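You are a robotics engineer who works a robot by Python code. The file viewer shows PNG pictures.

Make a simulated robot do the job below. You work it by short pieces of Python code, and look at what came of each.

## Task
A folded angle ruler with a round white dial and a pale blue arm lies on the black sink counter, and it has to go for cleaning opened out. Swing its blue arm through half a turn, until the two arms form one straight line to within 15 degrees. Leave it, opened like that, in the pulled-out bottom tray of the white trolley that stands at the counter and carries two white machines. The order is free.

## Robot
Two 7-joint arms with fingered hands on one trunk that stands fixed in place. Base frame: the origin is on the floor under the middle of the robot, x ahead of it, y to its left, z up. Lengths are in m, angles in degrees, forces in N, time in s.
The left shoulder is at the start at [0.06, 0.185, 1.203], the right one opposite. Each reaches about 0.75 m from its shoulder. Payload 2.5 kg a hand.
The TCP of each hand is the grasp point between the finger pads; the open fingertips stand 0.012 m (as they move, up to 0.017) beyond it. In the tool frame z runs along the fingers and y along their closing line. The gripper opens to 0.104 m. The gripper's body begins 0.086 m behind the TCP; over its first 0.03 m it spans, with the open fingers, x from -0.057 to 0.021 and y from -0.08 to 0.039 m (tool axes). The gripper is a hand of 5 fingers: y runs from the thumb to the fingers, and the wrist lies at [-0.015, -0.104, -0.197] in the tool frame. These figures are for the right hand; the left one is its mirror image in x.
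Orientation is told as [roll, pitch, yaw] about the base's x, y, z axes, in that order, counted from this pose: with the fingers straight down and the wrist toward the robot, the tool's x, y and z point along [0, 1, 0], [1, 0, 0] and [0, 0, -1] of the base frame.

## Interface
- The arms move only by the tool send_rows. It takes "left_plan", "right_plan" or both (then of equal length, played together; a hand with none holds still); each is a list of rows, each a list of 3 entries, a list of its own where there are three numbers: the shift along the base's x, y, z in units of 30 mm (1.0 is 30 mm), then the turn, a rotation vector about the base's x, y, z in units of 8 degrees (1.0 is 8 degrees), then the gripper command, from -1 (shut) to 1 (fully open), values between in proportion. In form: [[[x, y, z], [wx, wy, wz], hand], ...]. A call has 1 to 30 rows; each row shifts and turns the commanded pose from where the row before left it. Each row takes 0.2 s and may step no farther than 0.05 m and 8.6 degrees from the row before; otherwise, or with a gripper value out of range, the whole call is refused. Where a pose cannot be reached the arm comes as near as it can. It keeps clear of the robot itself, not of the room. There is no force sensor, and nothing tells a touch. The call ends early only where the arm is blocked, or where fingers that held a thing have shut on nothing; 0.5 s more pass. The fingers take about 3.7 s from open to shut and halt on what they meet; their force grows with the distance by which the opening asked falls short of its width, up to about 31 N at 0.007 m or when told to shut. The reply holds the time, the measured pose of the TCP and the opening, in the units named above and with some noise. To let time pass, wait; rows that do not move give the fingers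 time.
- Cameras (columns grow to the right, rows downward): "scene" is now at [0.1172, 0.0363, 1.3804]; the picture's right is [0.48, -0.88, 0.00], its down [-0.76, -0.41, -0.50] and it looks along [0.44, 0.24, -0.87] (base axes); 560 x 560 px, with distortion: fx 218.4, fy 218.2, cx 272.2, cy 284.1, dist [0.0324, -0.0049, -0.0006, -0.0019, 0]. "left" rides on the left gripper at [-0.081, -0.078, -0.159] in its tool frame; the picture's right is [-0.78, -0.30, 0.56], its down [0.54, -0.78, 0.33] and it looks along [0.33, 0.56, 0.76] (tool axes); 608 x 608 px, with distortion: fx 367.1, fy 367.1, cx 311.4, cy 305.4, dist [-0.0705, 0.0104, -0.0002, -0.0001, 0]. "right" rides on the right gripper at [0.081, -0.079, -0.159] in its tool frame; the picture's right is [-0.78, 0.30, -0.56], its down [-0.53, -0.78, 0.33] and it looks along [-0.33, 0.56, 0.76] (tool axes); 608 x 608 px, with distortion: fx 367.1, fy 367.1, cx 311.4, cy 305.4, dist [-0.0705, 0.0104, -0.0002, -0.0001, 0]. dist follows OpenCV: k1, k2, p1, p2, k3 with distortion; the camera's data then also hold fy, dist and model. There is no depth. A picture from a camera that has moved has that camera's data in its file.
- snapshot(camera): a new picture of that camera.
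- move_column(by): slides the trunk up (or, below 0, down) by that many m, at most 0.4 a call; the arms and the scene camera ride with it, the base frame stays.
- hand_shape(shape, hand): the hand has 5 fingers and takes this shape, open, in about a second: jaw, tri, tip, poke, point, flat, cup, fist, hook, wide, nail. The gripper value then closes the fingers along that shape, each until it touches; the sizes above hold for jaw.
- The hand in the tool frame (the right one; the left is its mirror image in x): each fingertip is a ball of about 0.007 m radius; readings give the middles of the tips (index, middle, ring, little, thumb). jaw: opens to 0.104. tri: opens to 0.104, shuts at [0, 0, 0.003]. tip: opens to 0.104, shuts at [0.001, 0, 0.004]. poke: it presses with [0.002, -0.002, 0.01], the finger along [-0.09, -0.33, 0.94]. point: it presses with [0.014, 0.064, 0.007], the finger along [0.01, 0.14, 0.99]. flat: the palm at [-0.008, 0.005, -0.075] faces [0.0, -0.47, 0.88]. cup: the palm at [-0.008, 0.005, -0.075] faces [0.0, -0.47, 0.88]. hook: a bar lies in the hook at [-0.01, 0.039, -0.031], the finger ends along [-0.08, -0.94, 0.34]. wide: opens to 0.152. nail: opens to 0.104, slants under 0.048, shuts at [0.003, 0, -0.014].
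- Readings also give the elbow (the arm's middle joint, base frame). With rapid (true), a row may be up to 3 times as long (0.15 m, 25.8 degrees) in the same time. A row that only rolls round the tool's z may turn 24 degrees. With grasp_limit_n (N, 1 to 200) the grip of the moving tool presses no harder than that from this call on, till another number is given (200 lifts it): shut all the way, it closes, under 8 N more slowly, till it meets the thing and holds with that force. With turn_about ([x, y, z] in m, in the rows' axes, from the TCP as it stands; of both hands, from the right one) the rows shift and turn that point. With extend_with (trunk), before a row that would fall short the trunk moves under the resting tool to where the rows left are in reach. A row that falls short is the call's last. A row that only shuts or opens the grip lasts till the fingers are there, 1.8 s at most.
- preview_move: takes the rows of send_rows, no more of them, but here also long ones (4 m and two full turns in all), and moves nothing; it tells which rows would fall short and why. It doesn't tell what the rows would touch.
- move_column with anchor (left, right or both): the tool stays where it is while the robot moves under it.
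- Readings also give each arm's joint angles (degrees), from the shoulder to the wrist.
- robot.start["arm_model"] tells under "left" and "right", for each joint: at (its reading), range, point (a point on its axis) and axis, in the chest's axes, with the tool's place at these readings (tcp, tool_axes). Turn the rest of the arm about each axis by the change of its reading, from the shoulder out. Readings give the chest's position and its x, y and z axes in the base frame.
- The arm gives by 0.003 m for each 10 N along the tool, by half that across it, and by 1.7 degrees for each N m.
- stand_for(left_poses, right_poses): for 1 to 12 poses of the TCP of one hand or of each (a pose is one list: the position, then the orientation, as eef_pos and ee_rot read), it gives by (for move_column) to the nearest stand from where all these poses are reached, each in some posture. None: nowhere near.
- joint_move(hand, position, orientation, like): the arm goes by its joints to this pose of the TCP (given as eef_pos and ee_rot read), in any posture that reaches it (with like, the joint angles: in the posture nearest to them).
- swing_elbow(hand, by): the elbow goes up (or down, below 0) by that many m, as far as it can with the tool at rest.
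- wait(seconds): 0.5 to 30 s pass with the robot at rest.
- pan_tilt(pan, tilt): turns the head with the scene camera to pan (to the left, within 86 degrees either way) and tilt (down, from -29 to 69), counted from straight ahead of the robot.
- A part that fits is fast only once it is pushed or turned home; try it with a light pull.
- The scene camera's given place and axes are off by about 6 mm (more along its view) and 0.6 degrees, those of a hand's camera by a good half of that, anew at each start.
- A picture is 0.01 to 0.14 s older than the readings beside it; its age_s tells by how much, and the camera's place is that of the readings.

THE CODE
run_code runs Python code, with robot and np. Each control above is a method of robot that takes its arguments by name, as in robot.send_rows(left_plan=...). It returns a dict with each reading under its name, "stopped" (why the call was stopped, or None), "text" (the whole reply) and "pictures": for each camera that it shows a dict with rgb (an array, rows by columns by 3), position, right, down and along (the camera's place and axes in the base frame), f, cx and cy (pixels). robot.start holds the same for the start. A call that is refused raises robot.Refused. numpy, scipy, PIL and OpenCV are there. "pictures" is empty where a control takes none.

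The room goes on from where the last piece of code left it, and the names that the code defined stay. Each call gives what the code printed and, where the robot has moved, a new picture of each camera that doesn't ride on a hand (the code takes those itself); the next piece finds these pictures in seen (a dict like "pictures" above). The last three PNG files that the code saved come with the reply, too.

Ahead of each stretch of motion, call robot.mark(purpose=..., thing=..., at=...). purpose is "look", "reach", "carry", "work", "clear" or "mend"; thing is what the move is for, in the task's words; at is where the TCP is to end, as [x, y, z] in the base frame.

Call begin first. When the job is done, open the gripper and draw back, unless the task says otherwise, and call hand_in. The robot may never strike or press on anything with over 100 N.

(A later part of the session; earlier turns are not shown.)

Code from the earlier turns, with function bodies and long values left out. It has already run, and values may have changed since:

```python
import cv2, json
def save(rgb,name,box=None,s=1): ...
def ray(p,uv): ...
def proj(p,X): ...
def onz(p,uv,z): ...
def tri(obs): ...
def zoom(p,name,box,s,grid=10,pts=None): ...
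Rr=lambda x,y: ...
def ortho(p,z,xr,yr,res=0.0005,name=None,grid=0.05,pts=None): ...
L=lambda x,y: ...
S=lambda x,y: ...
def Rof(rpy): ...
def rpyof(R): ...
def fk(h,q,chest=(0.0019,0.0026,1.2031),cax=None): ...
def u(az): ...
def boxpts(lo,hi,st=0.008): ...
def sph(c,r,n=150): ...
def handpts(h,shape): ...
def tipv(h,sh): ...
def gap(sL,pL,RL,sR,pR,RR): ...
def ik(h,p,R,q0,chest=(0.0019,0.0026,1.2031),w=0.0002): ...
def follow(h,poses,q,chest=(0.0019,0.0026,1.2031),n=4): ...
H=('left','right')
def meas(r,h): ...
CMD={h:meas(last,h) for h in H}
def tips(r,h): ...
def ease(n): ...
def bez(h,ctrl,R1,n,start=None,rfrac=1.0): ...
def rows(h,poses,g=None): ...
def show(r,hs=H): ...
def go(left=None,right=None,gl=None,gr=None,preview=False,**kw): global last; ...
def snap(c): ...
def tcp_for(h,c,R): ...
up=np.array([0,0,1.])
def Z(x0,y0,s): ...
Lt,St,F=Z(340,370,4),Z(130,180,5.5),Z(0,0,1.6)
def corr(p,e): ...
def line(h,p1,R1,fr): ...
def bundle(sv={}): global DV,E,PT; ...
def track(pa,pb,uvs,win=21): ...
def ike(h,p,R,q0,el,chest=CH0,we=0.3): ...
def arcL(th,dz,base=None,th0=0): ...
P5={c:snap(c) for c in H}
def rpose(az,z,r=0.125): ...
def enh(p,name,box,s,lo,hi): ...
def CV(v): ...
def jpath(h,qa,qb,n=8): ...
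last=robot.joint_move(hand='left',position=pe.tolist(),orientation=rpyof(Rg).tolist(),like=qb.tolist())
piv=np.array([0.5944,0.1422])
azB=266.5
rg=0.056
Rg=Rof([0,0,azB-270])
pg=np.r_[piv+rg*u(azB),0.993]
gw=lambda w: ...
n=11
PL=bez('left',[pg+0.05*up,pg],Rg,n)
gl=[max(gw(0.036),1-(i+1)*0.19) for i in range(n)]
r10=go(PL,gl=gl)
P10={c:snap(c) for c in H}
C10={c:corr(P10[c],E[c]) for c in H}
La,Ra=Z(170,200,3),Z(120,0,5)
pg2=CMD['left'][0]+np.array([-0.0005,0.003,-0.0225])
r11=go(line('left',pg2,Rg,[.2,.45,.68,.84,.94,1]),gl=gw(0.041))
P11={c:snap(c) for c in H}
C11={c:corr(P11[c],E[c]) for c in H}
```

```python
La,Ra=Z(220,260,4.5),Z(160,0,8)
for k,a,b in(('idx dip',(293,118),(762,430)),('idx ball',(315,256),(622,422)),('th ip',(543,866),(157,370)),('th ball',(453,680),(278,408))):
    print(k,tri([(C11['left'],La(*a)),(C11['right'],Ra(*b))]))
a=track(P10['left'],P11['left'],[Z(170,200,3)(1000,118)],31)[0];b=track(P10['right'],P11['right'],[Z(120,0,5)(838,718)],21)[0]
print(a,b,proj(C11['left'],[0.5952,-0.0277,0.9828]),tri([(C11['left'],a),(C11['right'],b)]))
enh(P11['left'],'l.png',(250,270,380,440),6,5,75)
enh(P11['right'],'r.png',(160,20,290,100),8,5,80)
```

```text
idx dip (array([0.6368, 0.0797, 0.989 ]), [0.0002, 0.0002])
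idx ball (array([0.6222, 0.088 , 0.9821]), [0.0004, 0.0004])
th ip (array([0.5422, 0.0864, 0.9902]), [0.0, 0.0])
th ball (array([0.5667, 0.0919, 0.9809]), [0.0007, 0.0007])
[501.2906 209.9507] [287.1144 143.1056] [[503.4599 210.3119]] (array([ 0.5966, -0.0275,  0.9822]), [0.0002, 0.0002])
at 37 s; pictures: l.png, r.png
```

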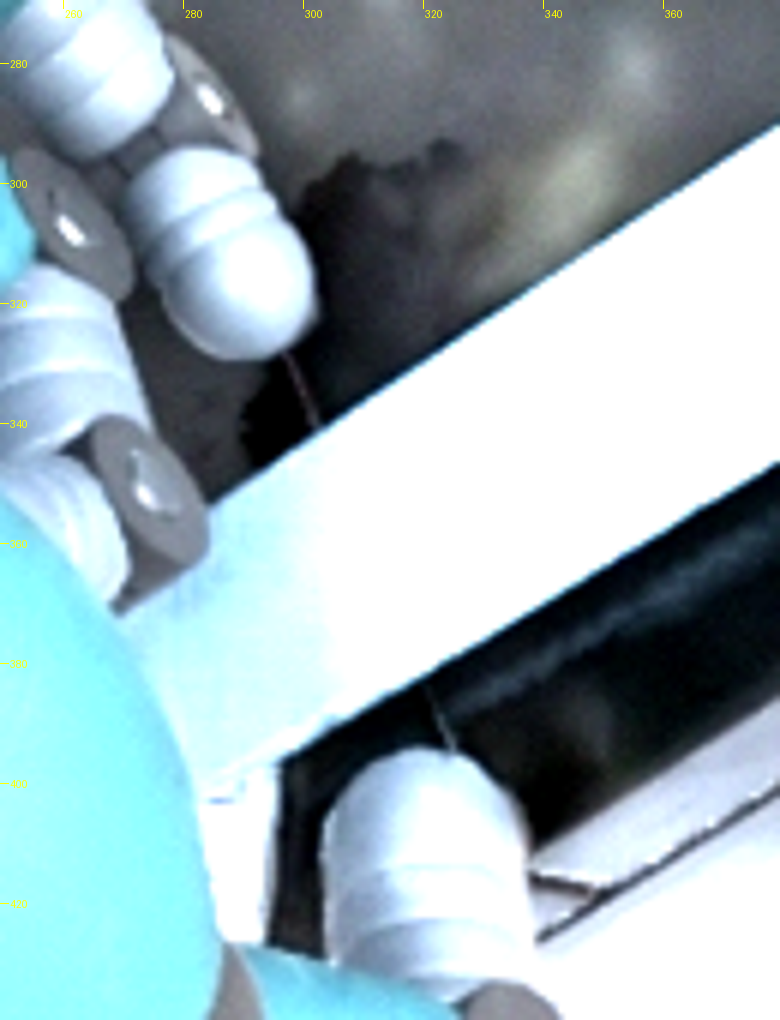

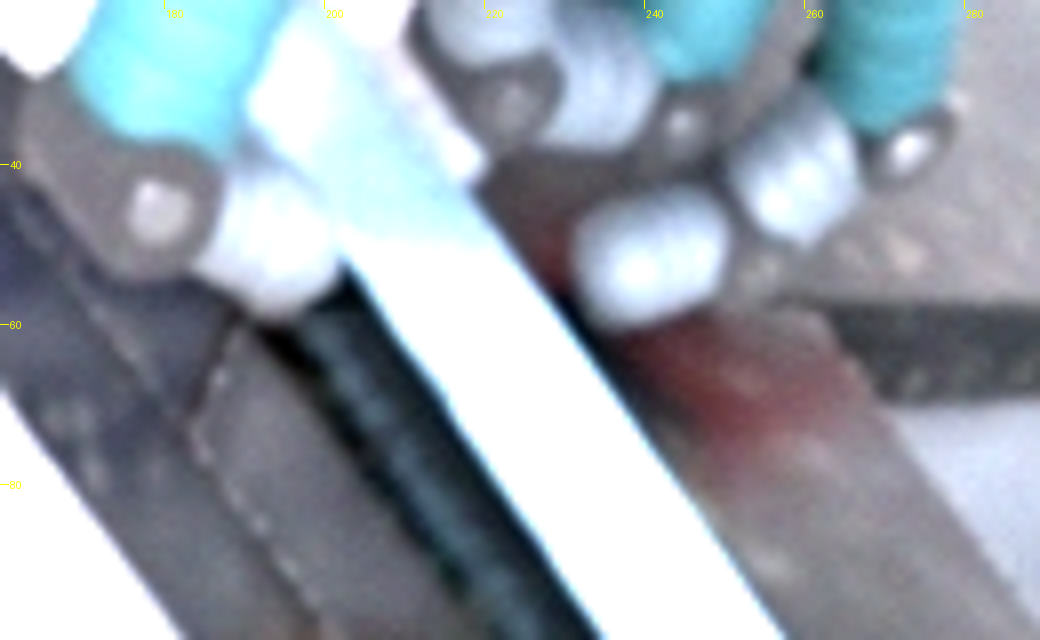

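```python
pg3=CMD['left'][0]+np.array([-0.001,0,-0.002])
robot.mark(purpose='reach',thing='opened angle ruler',at=list(pg3))
r12=go(line('left',pg3,Rg,[.6,1]))
P12={c:snap(c) for c in H};C12={c:corr(P12[c],E[c]) for c in H}
uv=np.array([Ra(157,370),Ra(903,307),Ra(622,422),Ra(278,408)])
print(track(P11['right'],P12['right'],uv,15)-uv,'expected',proj(C11['right'],np.array([0.5422,0.0864,0.9902])+[-0.001,0,-0.002])-proj(C11['right'],[0.5422,0.0864,0.9902]))
print(track(P11['left'],P12['left'],[a],31)-a,'expected',proj(C11['left'],np.array([0.5966,-0.0275,0.9822])-[-0.001,0,-0.002])-proj(C11['left'],[0.5966,-0.0275,0.9822]))
```

```text
t 38.0 stopped None chest [0.0044, -0.0007, 1.2048]
left [0.5892 0.0895 0.9678] [-0.1, 0.1, -3.8] err mm [-0.3  0.2 -0.7] deg [-0.1  0.1 -0.3] gap 0.0418 
   q [54.0, 13.2, -34.8, 79.4, 22.4, -85.5, 27.3] elbow [0.2834, 0.2337, 1.0599] 
   index [0.6173 0.0863 0.9813] [-0.0014, 0.0282, -0.0135] thumb [0.5612 0.0892 0.983 ] [-0.0022, -0.0279, -0.0151]
[[-1.7388  2.0216]
 [-1.5211  1.8184]
 [-0.8042  1.3113]
 [-1.7723  1.9648]] expected [[-1.6147  1.9195]]
[[-1.3883 -4.1681]] expected [[-2.1891 -3.7855]]
at 38 s; pictures: scene
```

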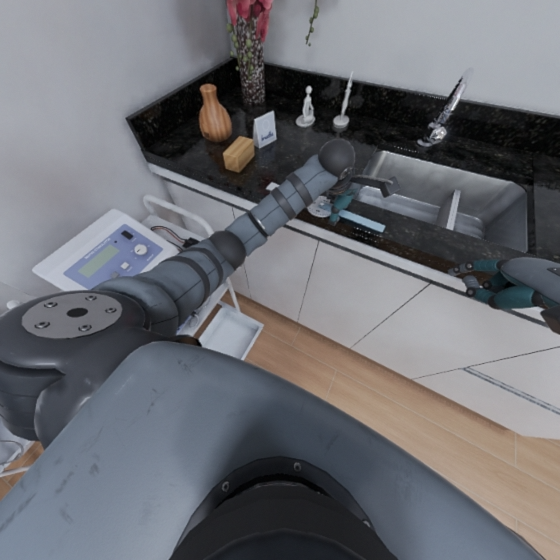

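```python
La_,Ra_=Z(170,200,3),Z(120,0,5)
print('seam bend',tri([(C10['left'],La_(545,668)),(C10['right'],Ra_(347,295))]))
print('sink corner',tri([(C10['left'],La_(368,258)),(C10['right'],Ra_(712,294))]))
def hp(im):
    g=cv2.cvtColor(im,cv2.COLOR_RGB2GRAY).astype(np.float32);g=cv2.GaussianBlur(g,(0,0),2)-cv2.GaussianBlur(g,(0,0),10);return (g-g.mean())/g.std()
for va,vb in(('l0','r0'),('l1','r1'),('l1','r0')):
    sc=[(round(z,4),round(float((hp(ortho(CV(va),z,(0.645,0.72),(0.15,0.22)))*hp(ortho(CV(vb),z,(0.645,0.72),(0.15,0.22)))).mean()),3)) for z in np.arange(0.969,0.979,0.001)]
    print(va,vb,[(float(a),b) for a,b in sc])
enh(P12['left'],'l.png',(250,270,380,440),6,5,130)
enh(P12['right'],'r.png',(160,20,290,100),8,5,130)
```

```text
seam bend (array([0.5619, 0.0884, 0.9742]), [0.0004, 0.0004])
sink corner (array([0.6612, 0.0852, 0.9776]), [0.0003, 0.0003])
l0 r0 [(0.969, 0.389), (0.97, 0.572), (0.971, 0.746), (0.972, 0.872), (0.973, 0.935), (0.974, 0.929), (0.975, 0.864), (0.976, 0.751), (0.977, 0.609), (0.978, 0.45), (0.979, 0.292)]
l1 r1 [(0.969, 0.03), (0.97, 0.235), (0.971, 0.497), (0.972, 0.716), (0.973, 0.804), (0.974, 0.724), (0.975, 0.51), (0.976, 0.241), (0.977, 0.018), (0.978, -0.108), (0.979, -0.166)]
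l1 r0 [(0.969, 0.263), (0.97, 0.492), (0.971, 0.737), (0.972, 0.906), (0.973, 0.949), (0.974, 0.869), (0.975, 0.689), (0.976, 0.494), (0.977, 0.301), (0.978, 0.136), (0.979, 0.039)]
at 38 s; pictures: l.png, r.png
```

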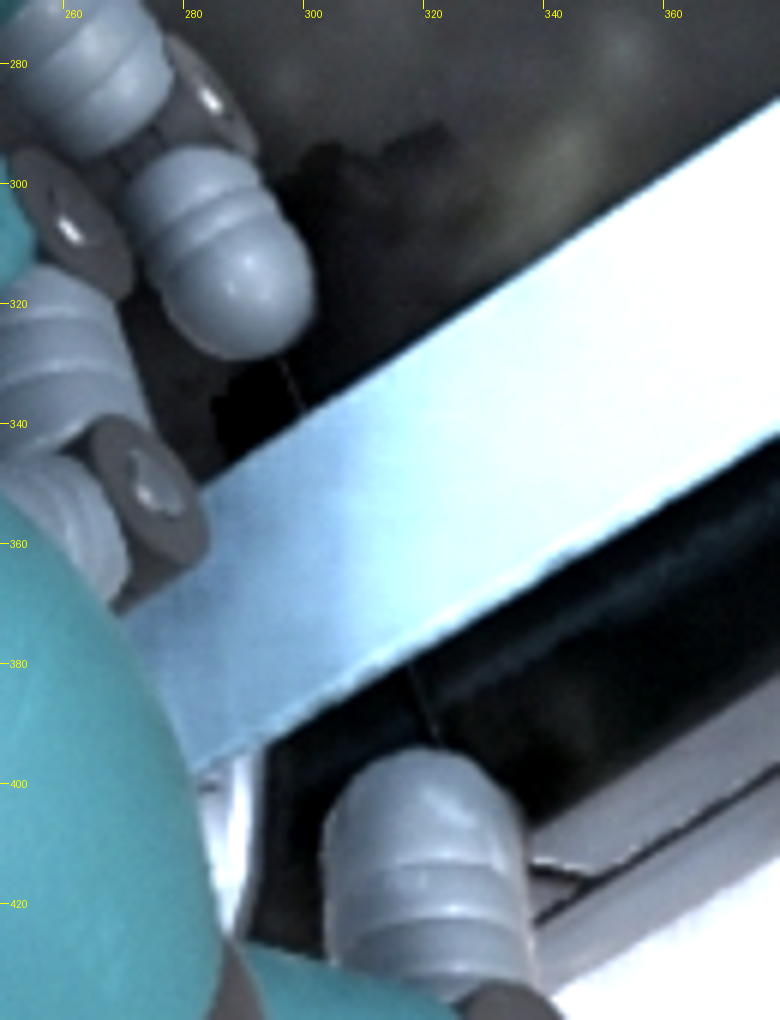

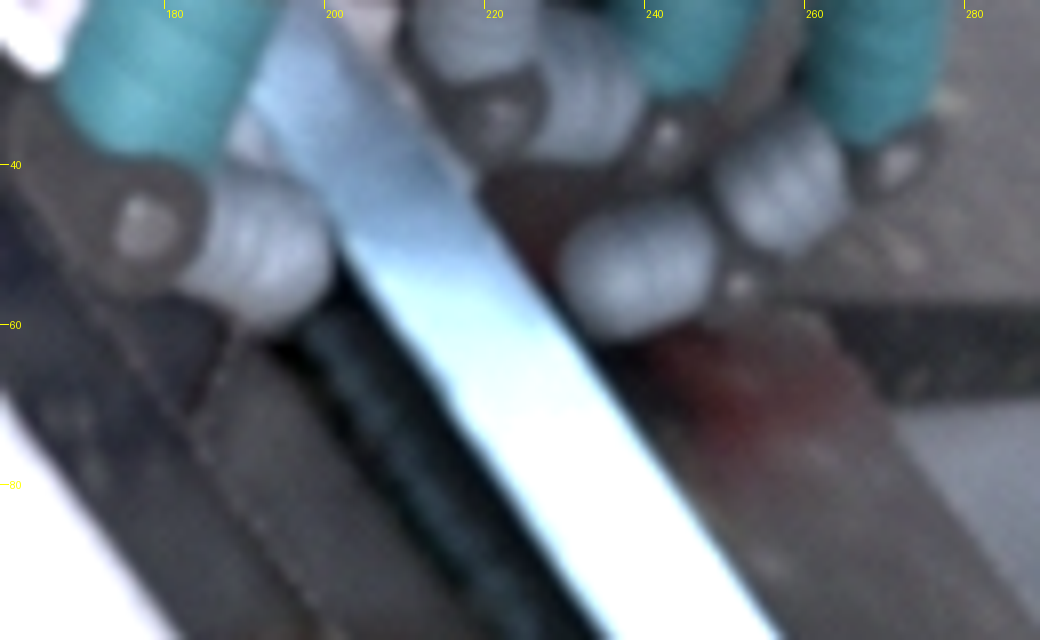

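```python
pg4=CMD['left'][0]+np.array([0.0005,0,-0.0018])
robot.mark(purpose='reach',thing='opened angle ruler',at=list(pg4))
r13=go([(pg4,Rg)]*3,gl=[gw(0.041),-1,-1],grasp_limit_n=5)
P13={c:snap(c) for c in H};C13={c:corr(P13[c],E[c]) for c in H}
zoom(P13['left'],'l.png',(150,170,560,520),2.6,20)
zoom(P13['right'],'r.png',(120,0,320,170),5,20)
```

```text
t 40.0 stopped None chest [0.004, -0.0008, 1.2048]
left [0.5891 0.0894 0.9686] [-0.1, 0.1, -3.8] err mm [-0.9  0.1  1.9] deg [-0.1  0.1 -0.3] gap 0.0191 
   q [54.0, 13.1, -34.9, 79.0, 22.3, -85.2, 27.2] elbow [0.2871, 0.2333, 1.0597] 
   index [0.6046 0.0857 0.9822] [-0.0027, 0.0157, -0.0136] thumb [0.5709 0.0888 0.9831] [-0.0018, -0.0181, -0.0145]
at 40 s; pictures: scene, l.png, r.png
```

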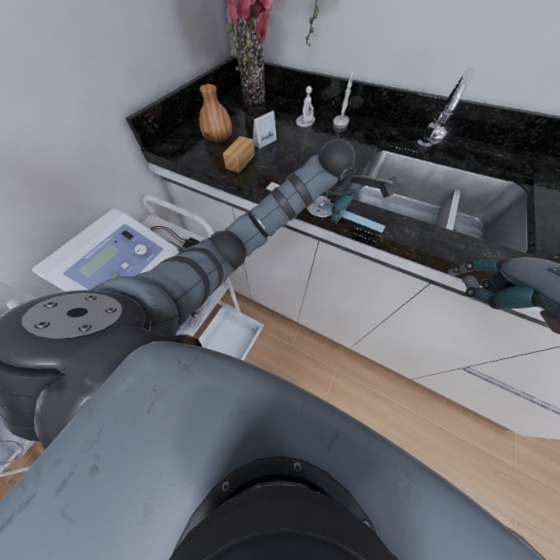

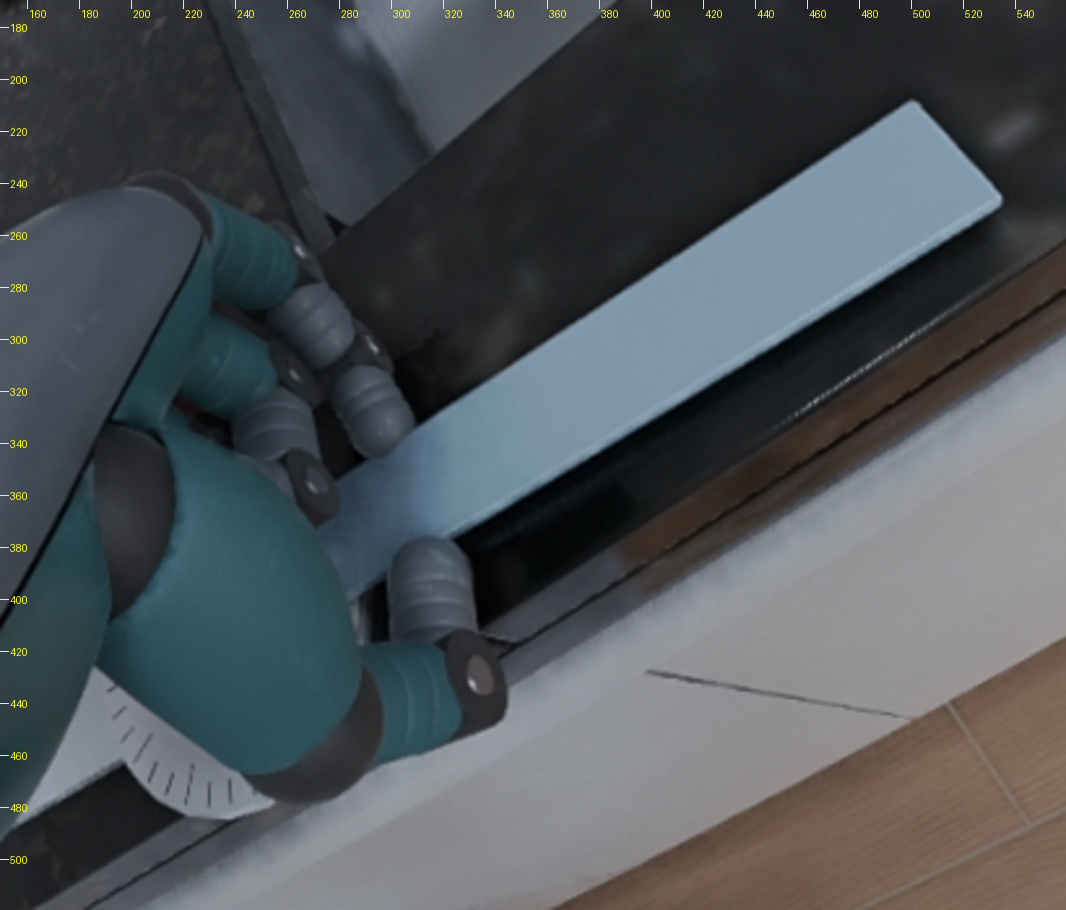

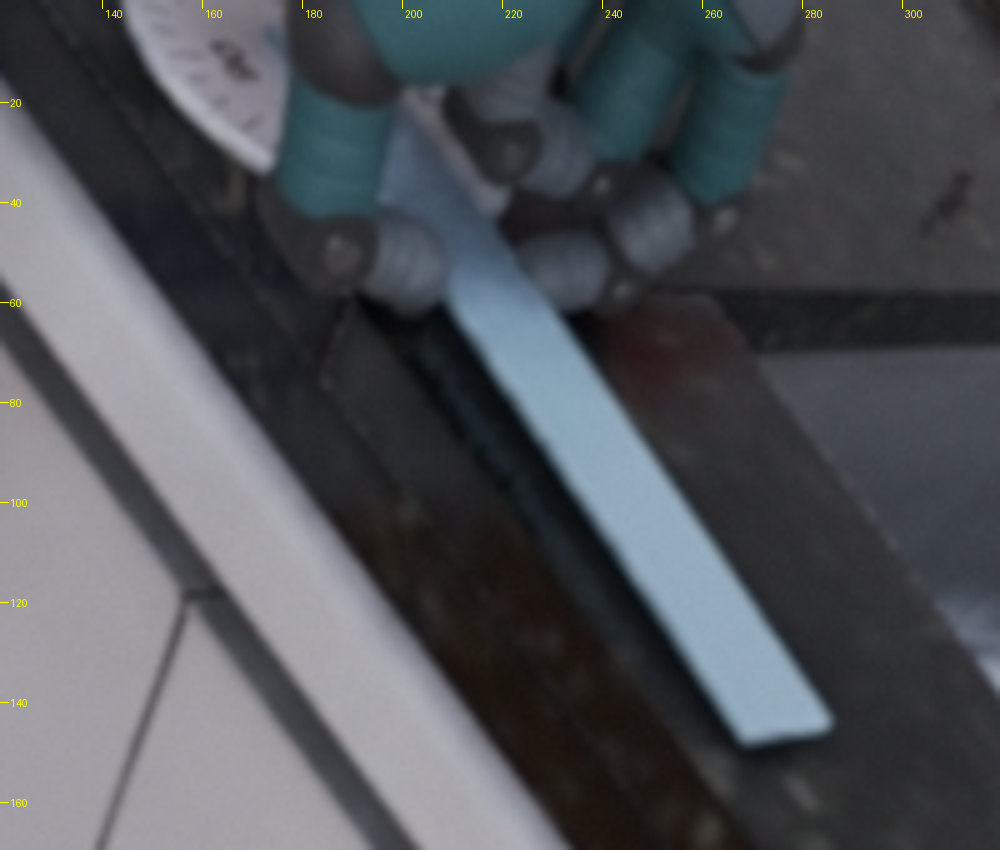

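```python
b=CMD['left'][0]
robot.mark(purpose='carry',thing='opened angle ruler',at=[0.28,0.39,0.15])
r14=go([(b+dz*up,Rg) for dz in(0.0003,0.001,0.003,0.008,0.015,0.021)],gl=-1,grasp_limit_n=12)
P14={c:snap(c) for c in H};C14={c:corr(P14[c],E[c]) for c in H}
zoom(P14['left'],'l.png',(0,130,608,608),1.8,20)
zoom(P14['right'],'r.png',(120,0,320,170),5,20)
```

```text
t 41.7 stopped None chest [0.0045, -0.0008, 1.2048]
left [0.5895 0.0893 0.9881] [-0.1, 0.2, -3.7] err mm [-0.5 -0.   0.4] deg [-0.1  0.2 -0.2] gap 0.016 
   q [56.2, 12.8, -34.2, 79.6, 23.1, -88.1, 27.0] elbow [0.2875, 0.2359, 1.0695] 
   index [0.6047 0.0849 1.0017] [-0.0034, 0.0154, -0.0136] thumb [0.5718 0.0872 1.0021] [-0.0033, -0.0176, -0.0139]
at 42 s; pictures: scene, l.png, r.png
```

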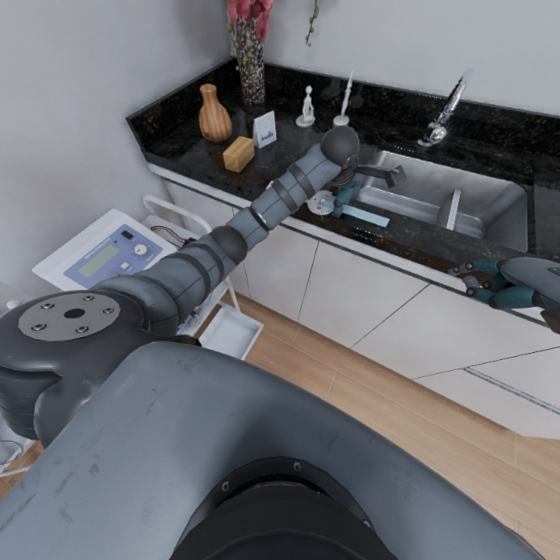

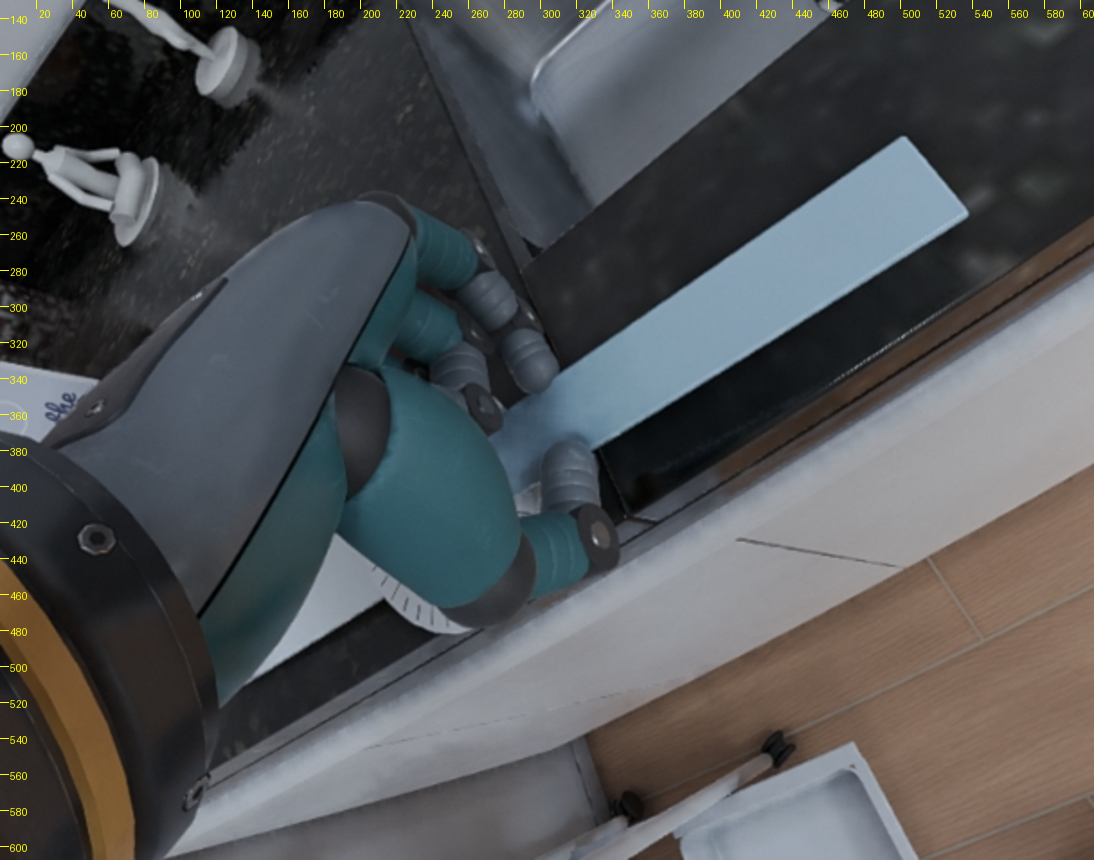

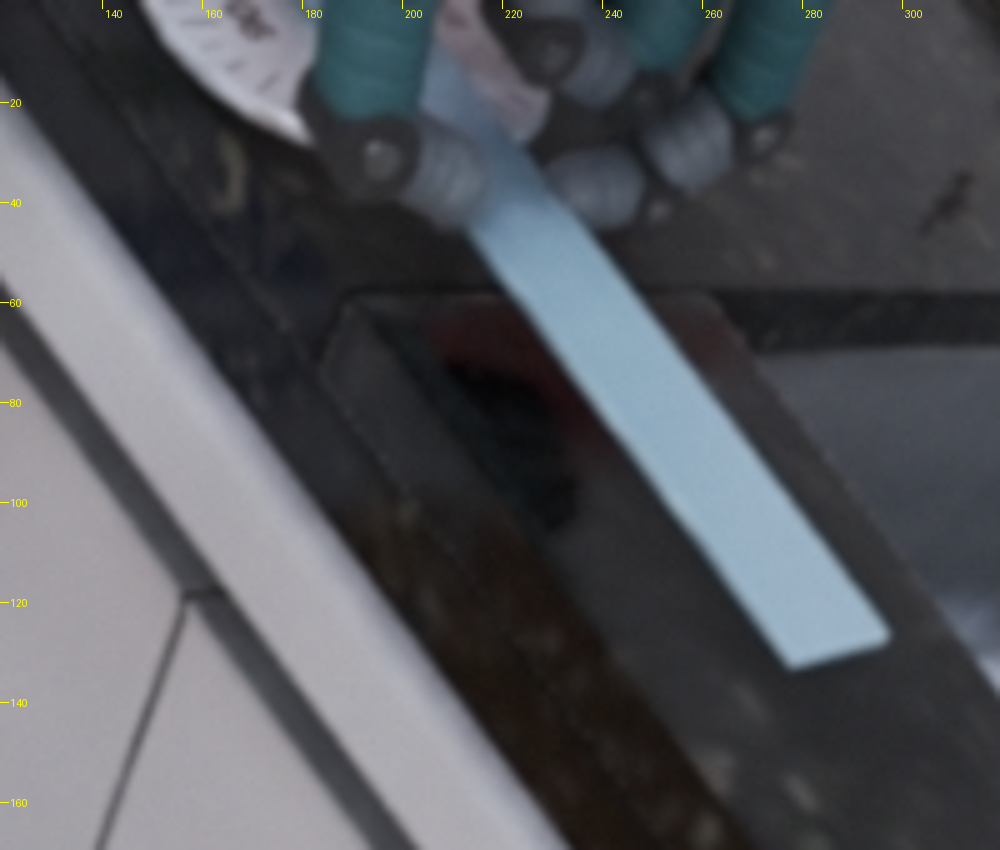

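```python
Lb,Rb=Z(0,130,1.8),Z(120,0,5)
f14=tri([(C14['left'],Lb(904,135)),(C14['right'],Rb(892,635))]);n14=tri([(C14['left'],Lb(969,213)),(C14['right'],Rb(790,668))])
Lc=Z(150,170,2.6)
f13=tri([(C13['left'],Lc(912,99)),(C13['right'],Rb(835,718))]);n13=tri([(C13['left'],Lc(1003,198)),(C13['right'],Rb(744,742))])
print(f13,n13,f14,n14,sep='\n')
s14=snap('scene');zoom(s14,'s.png',(255,160,405,245),7,10,pts=proj(corr(s14,E['scene']),[[0.5903,0.3114,0.9774],[0.5903,0.3114,0.9964]]))
zoom(P14['left'],'l.png',(260,290,370,430),7,20)
# carry model
ch=np.array([0.0019,0.0026,1.2031])
for p,yaw,dz in(([0.46,0.12,1.0],10,0),([0.38,0.17,0.95],35,0),([0.33,0.22,0.85],55,0),([0.32,0.25,0.72],68,0),([0.31,0.28,0.6],68,0),([0.31,0.28,0.35],68,-0.25),([0.285,0.385,0.29],68,-0.35),([0.285,0.385,0.13],68,-0.43),([0.285,0.385,0.29],68,-0.43)):
    out=[]
    for el in([0.05,0.27,0.95+dz],[0.05,0.36,1.0+dz]):
        q,e=ike('left',np.array(p),Rof([0,0,yaw]),[10,20,-20,100,0,-70,60],np.array(el),ch+[0,0,dz])
        out.append((q.round().tolist(),fk('left',q,ch+[0,0,dz])[2][3].round(2).tolist(),round(float(e),3)))
    print(p,yaw,dz,*out,sep='\n     ')
```

```text
(array([ 0.5956, -0.0274,  0.9823]), [0.0003, 0.0003])
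(array([ 0.5725, -0.0262,  0.9792]), [0.0005, 0.0005])
(array([ 0.593 , -0.0275,  1.0061]), [0.0004, 0.0004])
(array([ 0.5702, -0.026 ,  0.9997]), [0.0004, 0.0004])
[0.46, 0.12, 1.0]
     10
     0
     ([46.0, 26.0, -38.0, 120.0, 23.0, -113.0, 54.0], [0.25, 0.29, 1.04], 0.006)
     ([46.0, 26.0, -39.0, 119.0, 23.0, -113.0, 54.0], [0.25, 0.29, 1.04], 0.003)
[0.38, 0.17, 0.95]
     35
     0
     ([10.0, -12.0, -12.0, 135.0, -39.0, -113.0, 21.0], [0.12, 0.13, 0.95], 0.004)
     ([10.0, -11.0, -12.0, 135.0, -39.0, -113.0, 21.0], [0.12, 0.13, 0.95], 0.006)
[0.33, 0.22, 0.85]
     55
     0
     ([-5.0, 20.0, -23.0, 132.0, -22.0, -112.0, 72.0], [0.06, 0.27, 0.95], 0.0)
     ([-3.0, 23.0, -26.0, 132.0, -19.0, -113.0, 76.0], [0.06, 0.28, 0.95], 0.005)
[0.32, 0.25, 0.72]
     68
     0
     ([-9.0, 22.0, -26.0, 105.0, -21.0, -92.0, 98.0], [0.04, 0.28, 0.95], 0.0)
     ([3.0, 36.0, -47.0, 105.0, -6.0, -97.0, 116.0], [0.09, 0.33, 0.98], 0.001)
[0.31, 0.28, 0.6]
     68
     0
     ([-4.0, 20.0, -30.0, 72.0, -24.0, -67.0, 111.0], [0.06, 0.27, 0.94], 0.0)
     ([7.0, 30.0, -56.0, 72.0, -9.0, -71.0, 127.0], [0.1, 0.31, 0.96], 0.001)
[0.31, 0.28, 0.35]
     68
     -0.25
     ([-4.0, 20.0, -30.0, 72.0, -24.0, -67.0, 111.0], [0.06, 0.27, 0.69], 0.0)
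     ([7.0, 30.0, -56.0, 72.0, -9.0, -71.0, 127.0], [0.1, 0.31, 0.71], 0.001)
[0.285, 0.385, 0.29]
     68
     -0.35
     ([-18.0, 19.0, 1.0, 85.0, -21.0, -57.0, 85.0], [-0.0, 0.27, 0.6], 0.001)
     ([-9.0, 44.0, -35.0, 85.0, -6.0, -64.0, 116.0], [0.04, 0.37, 0.65], 0.0)
[0.285, 0.385, 0.13]
     68
     -0.43
     ([-5.0, 19.0, -11.0, 53.0, -29.0, -42.0, 103.0], [0.05, 0.27, 0.52], 0.0)
     ([5.0, 34.0, -52.0, 53.0, -10.0, -48.0, 128.0], [0.09, 0.32, 0.54], 0.001)
[0.285, 0.385, 0.29]
     68
     -0.43
     ([-23.0, 16.0, 10.0, 106.0, -16.0, -70.0, 70.0], [-0.02, 0.26, 0.53], 0.001)
     ([-21.0, 46.0, -16.0, 106.0, -3.0, -76.0, 104.0], [0.01, 0.38, 0.59], 0.001)
at 42 s; pictures: s.png, l.png
```

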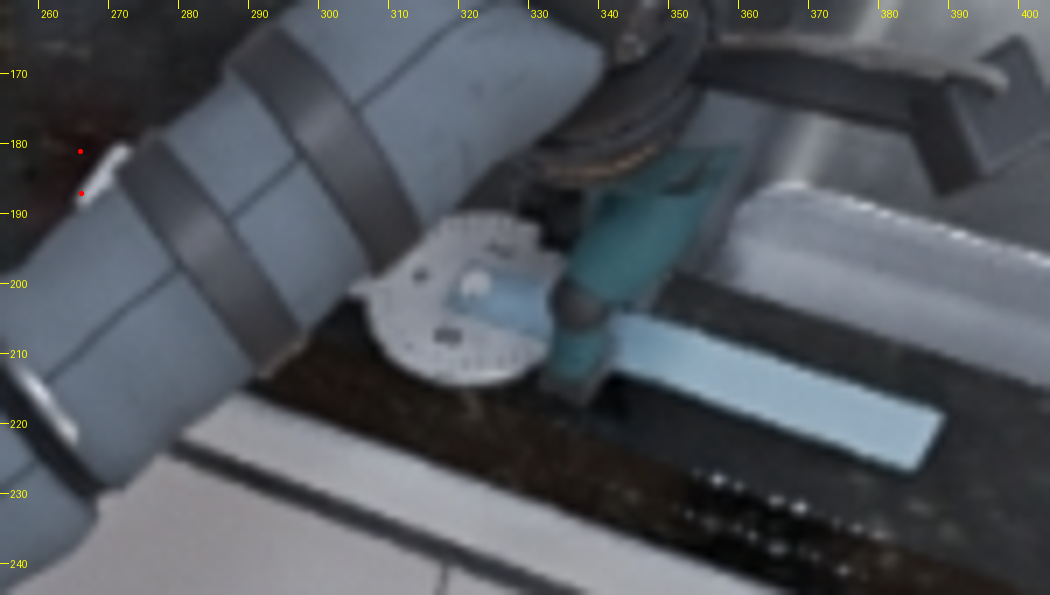

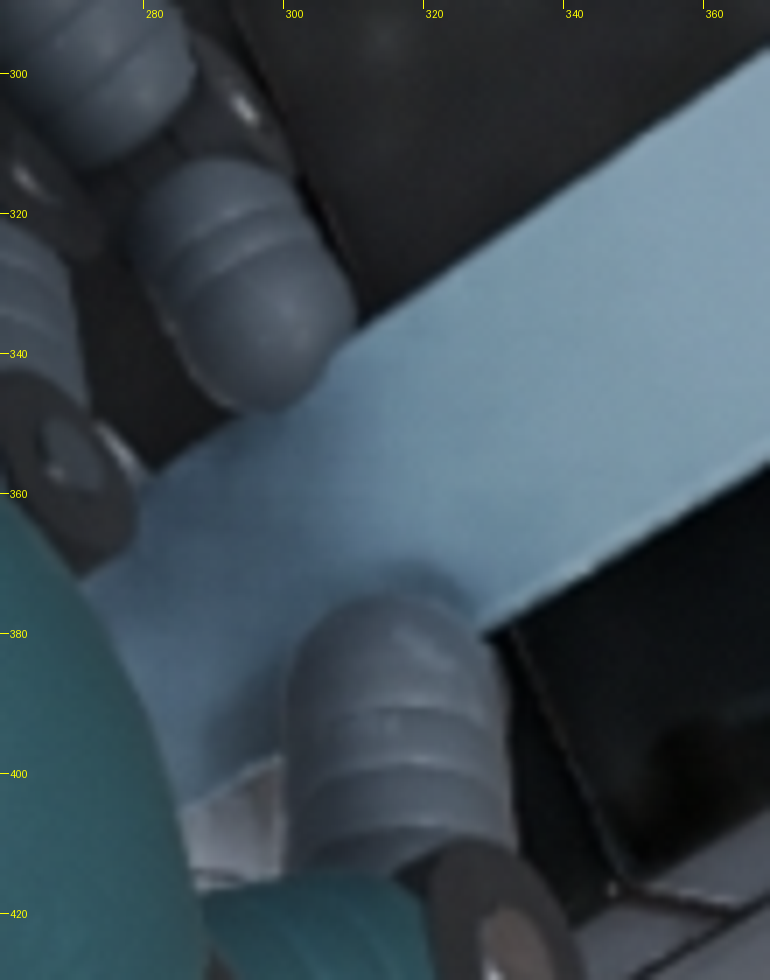

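```python
b=CMD['left'][0]
robot.mark(purpose='carry',thing='opened angle ruler',at=[0.28,0.39,0.15])
r15=go([(b+dz*up,Rg) for dz in(0.004,0.012,0.02,0.026,0.029)],gl=-1)
P15={c:snap(c) for c in H};C15={c:corr(P15[c],E[c]) for c in H}
zoom(P15['left'],'l.png',(0,130,608,608),1.8,20)
zoom(P15['right'],'r.png',(140,0,340,170),5,20)
s15=snap('scene');zoom(s15,'s.png',(255,150,405,235),7,10,pts=proj(corr(s15,E['scene']),[[0.5903,0.3114,0.9774],[0.5903,0.3114,0.9774+.029],[0.5903,0.3114,0.9774+.048]]))
```

```text
t 43.0 stopped None chest [0.0045, -0.0008, 1.2048]
left [0.5883 0.089  1.0181] [-0.2, 0.1, -3.8] err mm [-1.7 -0.3  1.4] deg [-0.2  0.1 -0.3] gap 0.016 
   q [59.7, 12.3, -33.2, 80.1, 24.3, -92.1, 26.6] elbow [0.2974, 0.232, 1.0828] 
   index [0.6014 0.0852 1.0327] [-0.003, 0.0133, -0.0146] thumb [0.5705 0.0869 1.032 ] [-0.0033, -0.0176, -0.0139]
at 43 s; pictures: scene, l.png, r.png, s.png
```

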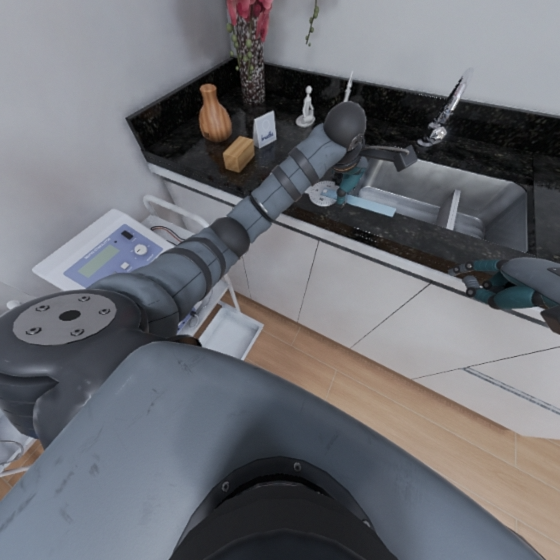

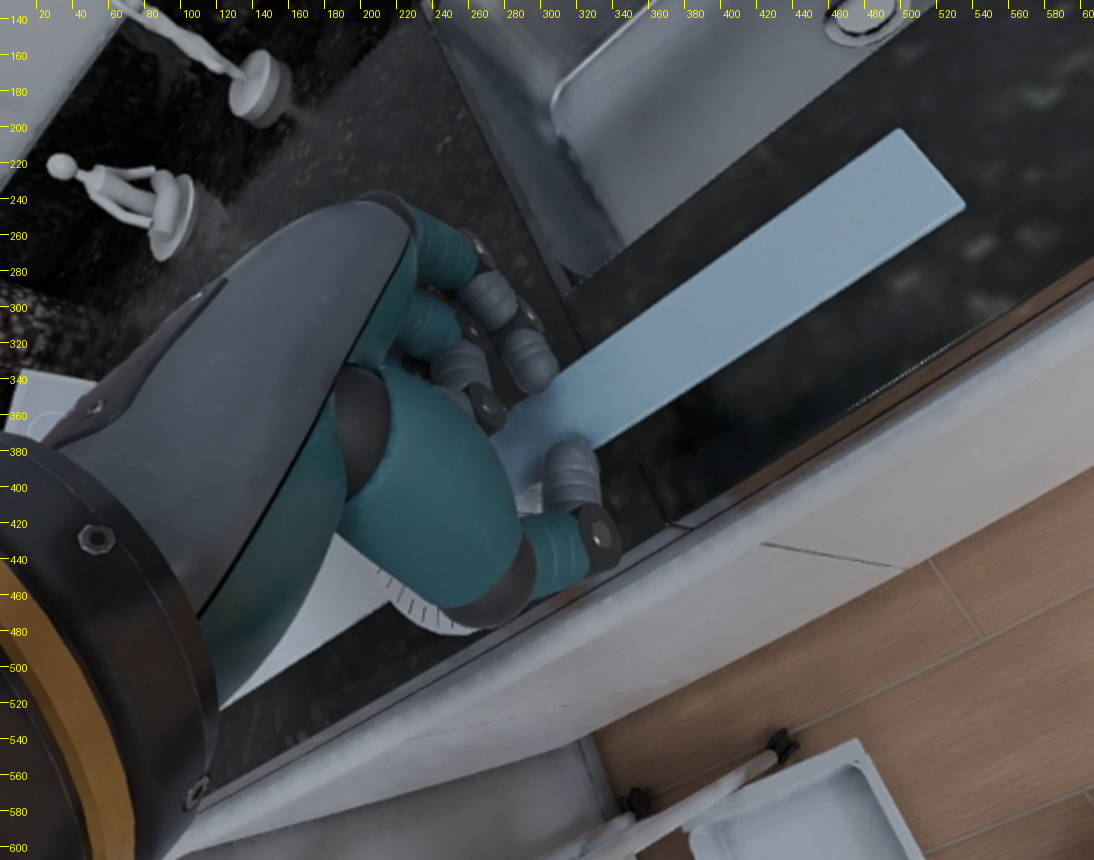

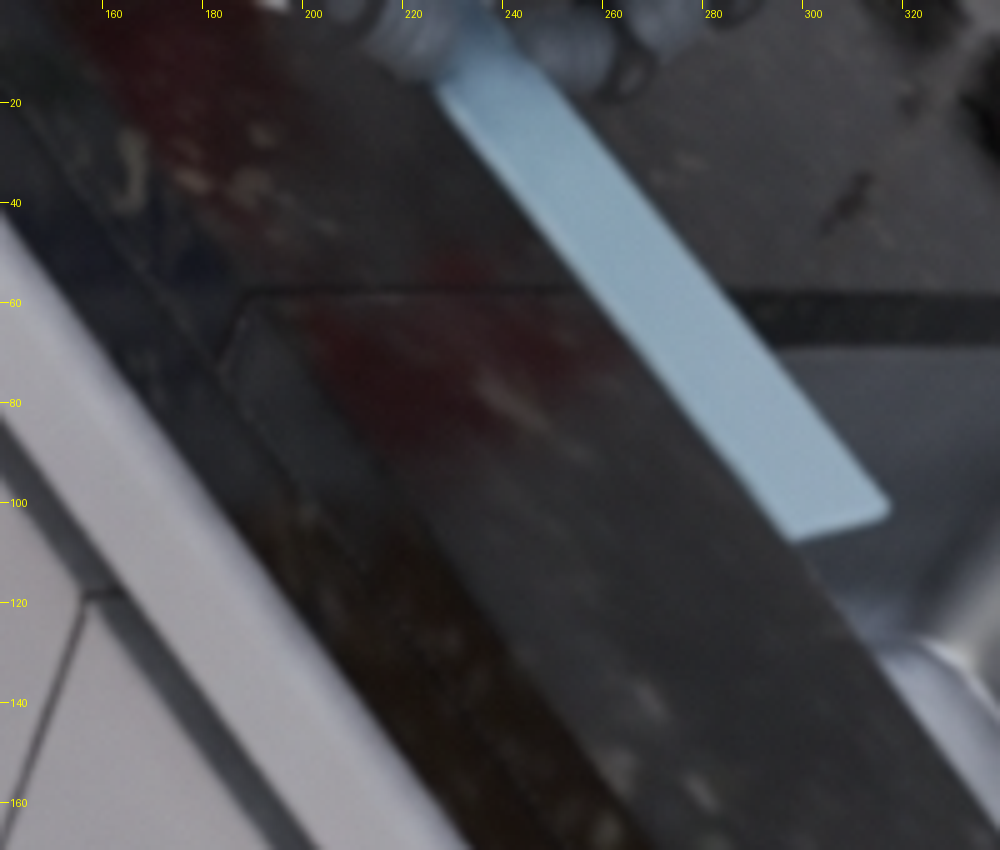

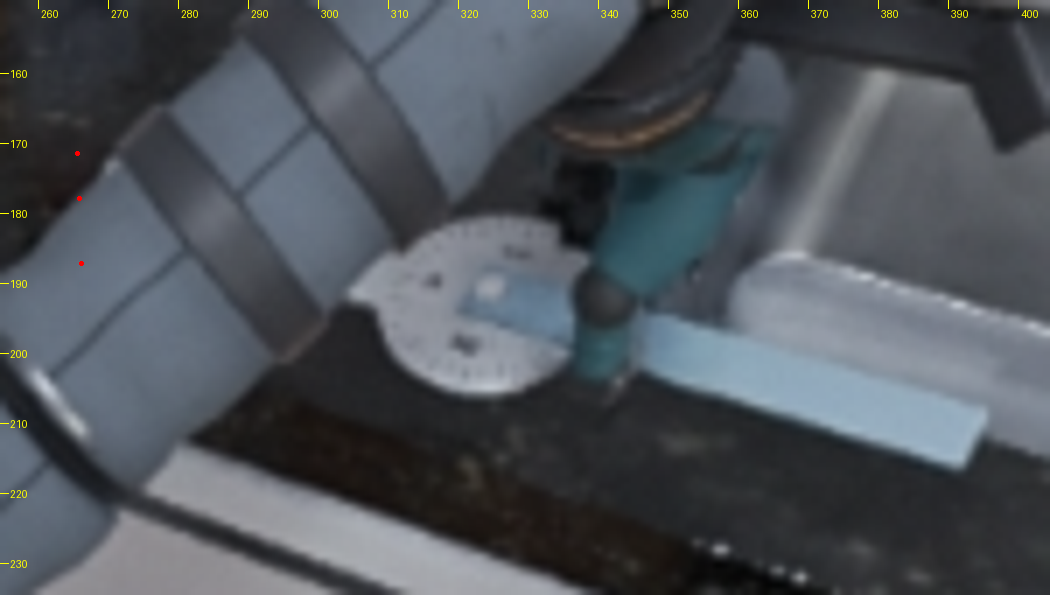

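```python
Rb=Z(140,0,5)
f15=tri([(C15['left'],Lb(899,127)),(C15['right'],Rb(893,510))]);n15=tri([(C15['left'],Lb(966,205)),(C15['right'],Rb(792,541))])
print(f15,n15)
def blue_end(p):
    return track(P15['left'],p,[Lb(899,130),Lb(962,205),Lb(391,602)],21).round(1).tolist()
print(blue_end(P15['left']),blue_end(snap('left')))
p0,Ra0=CMD['left']
bend=(f15[0]+n15[0])/2; pin=np.array([0.588,0.087,1.0275]); dirw=(pin-bend)/np.linalg.norm(pin-bend)
RUL=(np.array([bend,bend+0.169*dirw,bend+0.339*dirw])-p0)@Ra0
print('dir',dirw,np.degrees(np.arcsin(dirw[2])),RUL)
from scipy.interpolate import CubicSpline
def spline(h,way,n):
    p0,Ra=CMD[h];W=np.array([np.r_[p0,rpyof(Ra)]]+way,float)
    d=np.r_[0,np.cumsum(np.linalg.norm(np.diff(W[:,:3],axis=0),axis=1)+0.001*np.abs(np.diff(W[:,5])))];cs=CubicSpline(d/d[-1],W,bc_type='natural')
    return [(cs(s)[:3],Rof(cs(s)[3:])) for s in ease(n)]
PL=spline('left',[[0.52,0.092,1.022,0,0,-2],[0.46,0.10,0.995,0,0,2],[0.425,0.115,0.89,0,0,14],[0.37,0.18,0.74,0,0,43],[0.31,0.265,0.59,0,0,68]],30)
for p,R in PL[::2]+PL[-1:]: print(p.round(3),rpyof(R).round(),(RUL@R.T+p).round(3).tolist(),gap('nail',p,R,'point',*CMD['right']))
follow('left',PL[2::3],last['left_joint angles'],n=2)
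go(PL,preview=True)
print('base edge',[onz(CV('r0'),F(*q),z).round(3) for q in((120,965),(70,905),(0,888)) for z in(0.2,0.3)])
```

```text
(array([ 0.594 , -0.0278,  1.0376]), [0.0004, 0.0004]) (array([ 0.5708, -0.0268,  1.0317]), [0.0002, 0.0002])
[[498.8999938964844, 201.6999969482422], [533.9000244140625, 243.39999389648438], [216.6999969482422, 463.8999938964844]] [[498.8999938964844, 201.6999969482422], [533.9000244140625, 243.39999389648438], [216.6999969482422, 463.8999938964844]]
dir [ 0.0489  0.9969 -0.0622] -3.564246053037467 [[-0.1168 -0.0005 -0.0179]
 [ 0.0518 -0.0025 -0.0074]
 [ 0.2215 -0.0045  0.0031]]
[0.581 0.089 1.018] [ 0.  0. -3.] [[0.574, -0.027, 1.036], [0.582, 0.141, 1.026], [0.59, 0.311, 1.015]] 0.132
[0.556 0.09  1.022] [ 0.  0. -3.] [[0.55, -0.027, 1.04], [0.557, 0.142, 1.029], [0.563, 0.311, 1.019]] 0.128
[0.523 0.092 1.022] [ 0.  0. -2.] [[0.518, -0.025, 1.04], [0.522, 0.144, 1.03], [0.527, 0.313, 1.019]] 0.129
[0.483 0.096 1.011] [ 0.  0. -0.] [[0.483, -0.021, 1.029], [0.481, 0.148, 1.019], [0.479, 0.318, 1.008]] 0.133
[0.449 0.102 0.982] [0. 0. 3.] [[0.456, -0.015, 1.0], [0.444, 0.154, 0.989], [0.432, 0.323, 0.979]] 0.133
[0.433 0.108 0.935] [0. 0. 8.] [[0.449, -0.008, 0.953], [0.423, 0.159, 0.942], [0.395, 0.326, 0.932]] 0.142
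[0.423 0.117 0.881] [ 0.  0. 15.] [[0.454, 0.004, 0.899], [0.407, 0.166, 0.888], [0.36, 0.329, 0.878]] 0.142
[0.409 0.133 0.832] [ 0.  0. 24.] [[0.456, 0.026, 0.85], [0.386, 0.179, 0.839], [0.316, 0.334, 0.828]] 0.154
[0.392 0.154 0.787] [ 0.  0. 33.] [[0.455, 0.055, 0.805], [0.361, 0.196, 0.795], [0.267, 0.337, 0.784]] 0.182
[0.373 0.176 0.746] [ 0.  0. 42.] [[0.45, 0.089, 0.764], [0.337, 0.213, 0.754], [0.222, 0.339, 0.743]] 0.218
[0.356 0.199 0.707] [ 0.  0. 49.] [[0.444, 0.122, 0.725], [0.315, 0.231, 0.715], [0.185, 0.34, 0.704]] 0.258
[0.341 0.219 0.672] [ 0.  0. 55.] [[0.437, 0.152, 0.69], [0.297, 0.246, 0.679], [0.157, 0.341, 0.669]] 0.296
[0.329 0.237 0.641] [ 0.  0. 60.] [[0.43, 0.178, 0.658], [0.283, 0.26, 0.648], [0.135, 0.342, 0.637]] 0.331
[0.32  0.251 0.615] [ 0.  0. 64.] [[0.425, 0.199, 0.633], [0.272, 0.271, 0.623], [0.118, 0.343, 0.612]] 0.36
[0.313 0.261 0.597] [ 0.  0. 67.] [[0.42, 0.215, 0.615], [0.264, 0.279, 0.604], [0.107, 0.344, 0.594]] 0.382
[0.31  0.265 0.59 ] [ 0.  0. 68.] [[0.418, 0.221, 0.608], [0.261, 0.282, 0.597], [0.103, 0.344, 0.587]] 0.389
left [0.556 0.09  1.022] [ 0.  0. -3.] q [ 56.  14. -33.  91.  24. -99.  31.] err 0.000 elbow [0.287 0.24  1.07 ]
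left [0.503 0.094 1.019] [ 0.  0. -1.] q [  50.   17.  -33.  107.   23. -107.   37.] err 0.000 elbow [0.269 0.254 1.048]
left [0.449 0.102 0.982] [0. 0. 3.] q [  39.   21.  -34.  121.   18. -111.   45.] err 0.000 elbow [0.232 0.27  1.013]
left [0.428 0.112 0.908] [ 0.  0. 12.] q [  26.   24.  -39.  122.    6. -104.   54.] err 0.000 elbow [0.182 0.282 0.983]
left [0.409 0.133 0.832] [ 0.  0. 24.] q [ 15.  25. -42. 116.  -6. -96.  66.] err 0.000 elbow [0.137 0.287 0.965]
left [0.382 0.165 0.767] [ 0.  0. 37.] q [  6.  25. -41. 109. -14. -91.  80.] err 0.000 elbow [0.099 0.287 0.956]
left [0.356 0.199 0.707] [ 0.  0. 49.] q [  0.  24. -39.  99. -19. -85.  93.] err 0.000 elbow [0.074 0.284 0.951]
left [0.335 0.228 0.655] [ 0.  0. 58.] q [ -2.  22. -37.  88. -21. -78. 103.] err 0.000 elbow [0.063 0.277 0.948]
left [0.32  0.251 0.615] [ 0.  0. 64.] q [ -2.  20. -36.  77. -23. -72. 110.] err 0.000 elbow [0.063 0.268 0.945]
left [0.31  0.265 0.59 ] [ 0.  0. 68.] q [ -1.  19. -35.  68. -23. -67. 115.] err 0.000 elbow [0.068 0.26  0.943]
PREVIEW: every row is in reach
left fingertips at the last pose, as now bent (base frame): [[0.318, 0.277, 0.604], [0.3, 0.265, 0.643], [0.284, 0.269, 0.651], [0.274, 0.272, 0.656], [0.306, 0.248, 0.604]]
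base edge [array([ 0.191, -0.129,  0.2  ]), array([ 0.214, -0.111,  0.3  ]), array([ 0.24 , -0.028,  0.2  ]), array([ 0.259, -0.019,  0.3  ]), array([0.234, 0.064, 0.2  ]), array([0.253, 0.065, 0.3  ])]
at 43 s; pictures: scene
```

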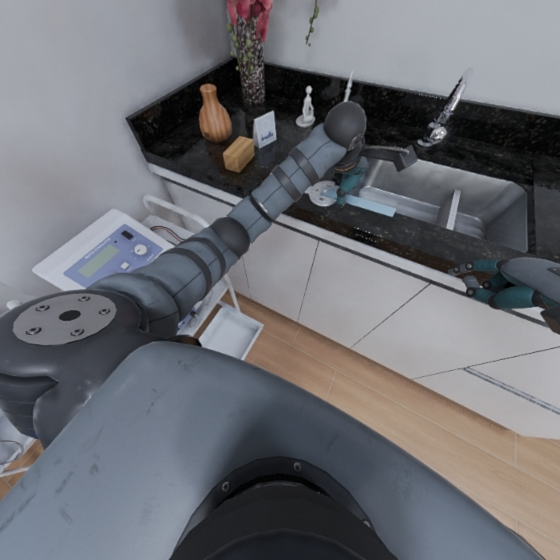

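```python
b0=np.array(blue_end(P15['left']))
robot.wait(seconds=1.5)
b1=np.array(blue_end(snap('left')));print(b1-b0)
if np.abs(b1-b0).max()<1.0:
    robot.mark(purpose='carry',thing='opened angle ruler to the bottom tray',at=[0.28,0.39,0.15])
    r16=go(PL,gl=-1)
    P16={c:snap(c) for c in H};print(np.array(blue_end(P16['left']))-b0)
    save(P16['left']['rgb'],'l.png',None,1.7);save(P16['right']['rgb'],'r.png',None,1.2)
```

```text
[[ 0.3  0.5]
 [ 0.3  0.4]
 [-0.4  0. ]]
t 51.7 stopped None chest [0.0029, -0.0006, 1.2041]
left [0.3096 0.2659 0.5891] [0.0, -0.1, 67.8] err mm [-0.4  0.9 -0.9] deg [ 0.1 -0.  -0.2] gap 0.0165 
   q [-1.2, 18.3, -34.5, 67.0, -23.9, -66.3, 114.9] elbow [0.0703, 0.2609, 0.9405] 
   index [0.3184 0.2782 0.6026] [-0.0035, 0.0147, -0.0135] thumb [0.3054 0.2492 0.6044] [-0.0024, -0.017, -0.0153]
[[ 27.8 -32.8]
 [ 47.  -12.7]
 [ 19.6  47.4]]
at 52 s; pictures: scene, l.png, r.png
```

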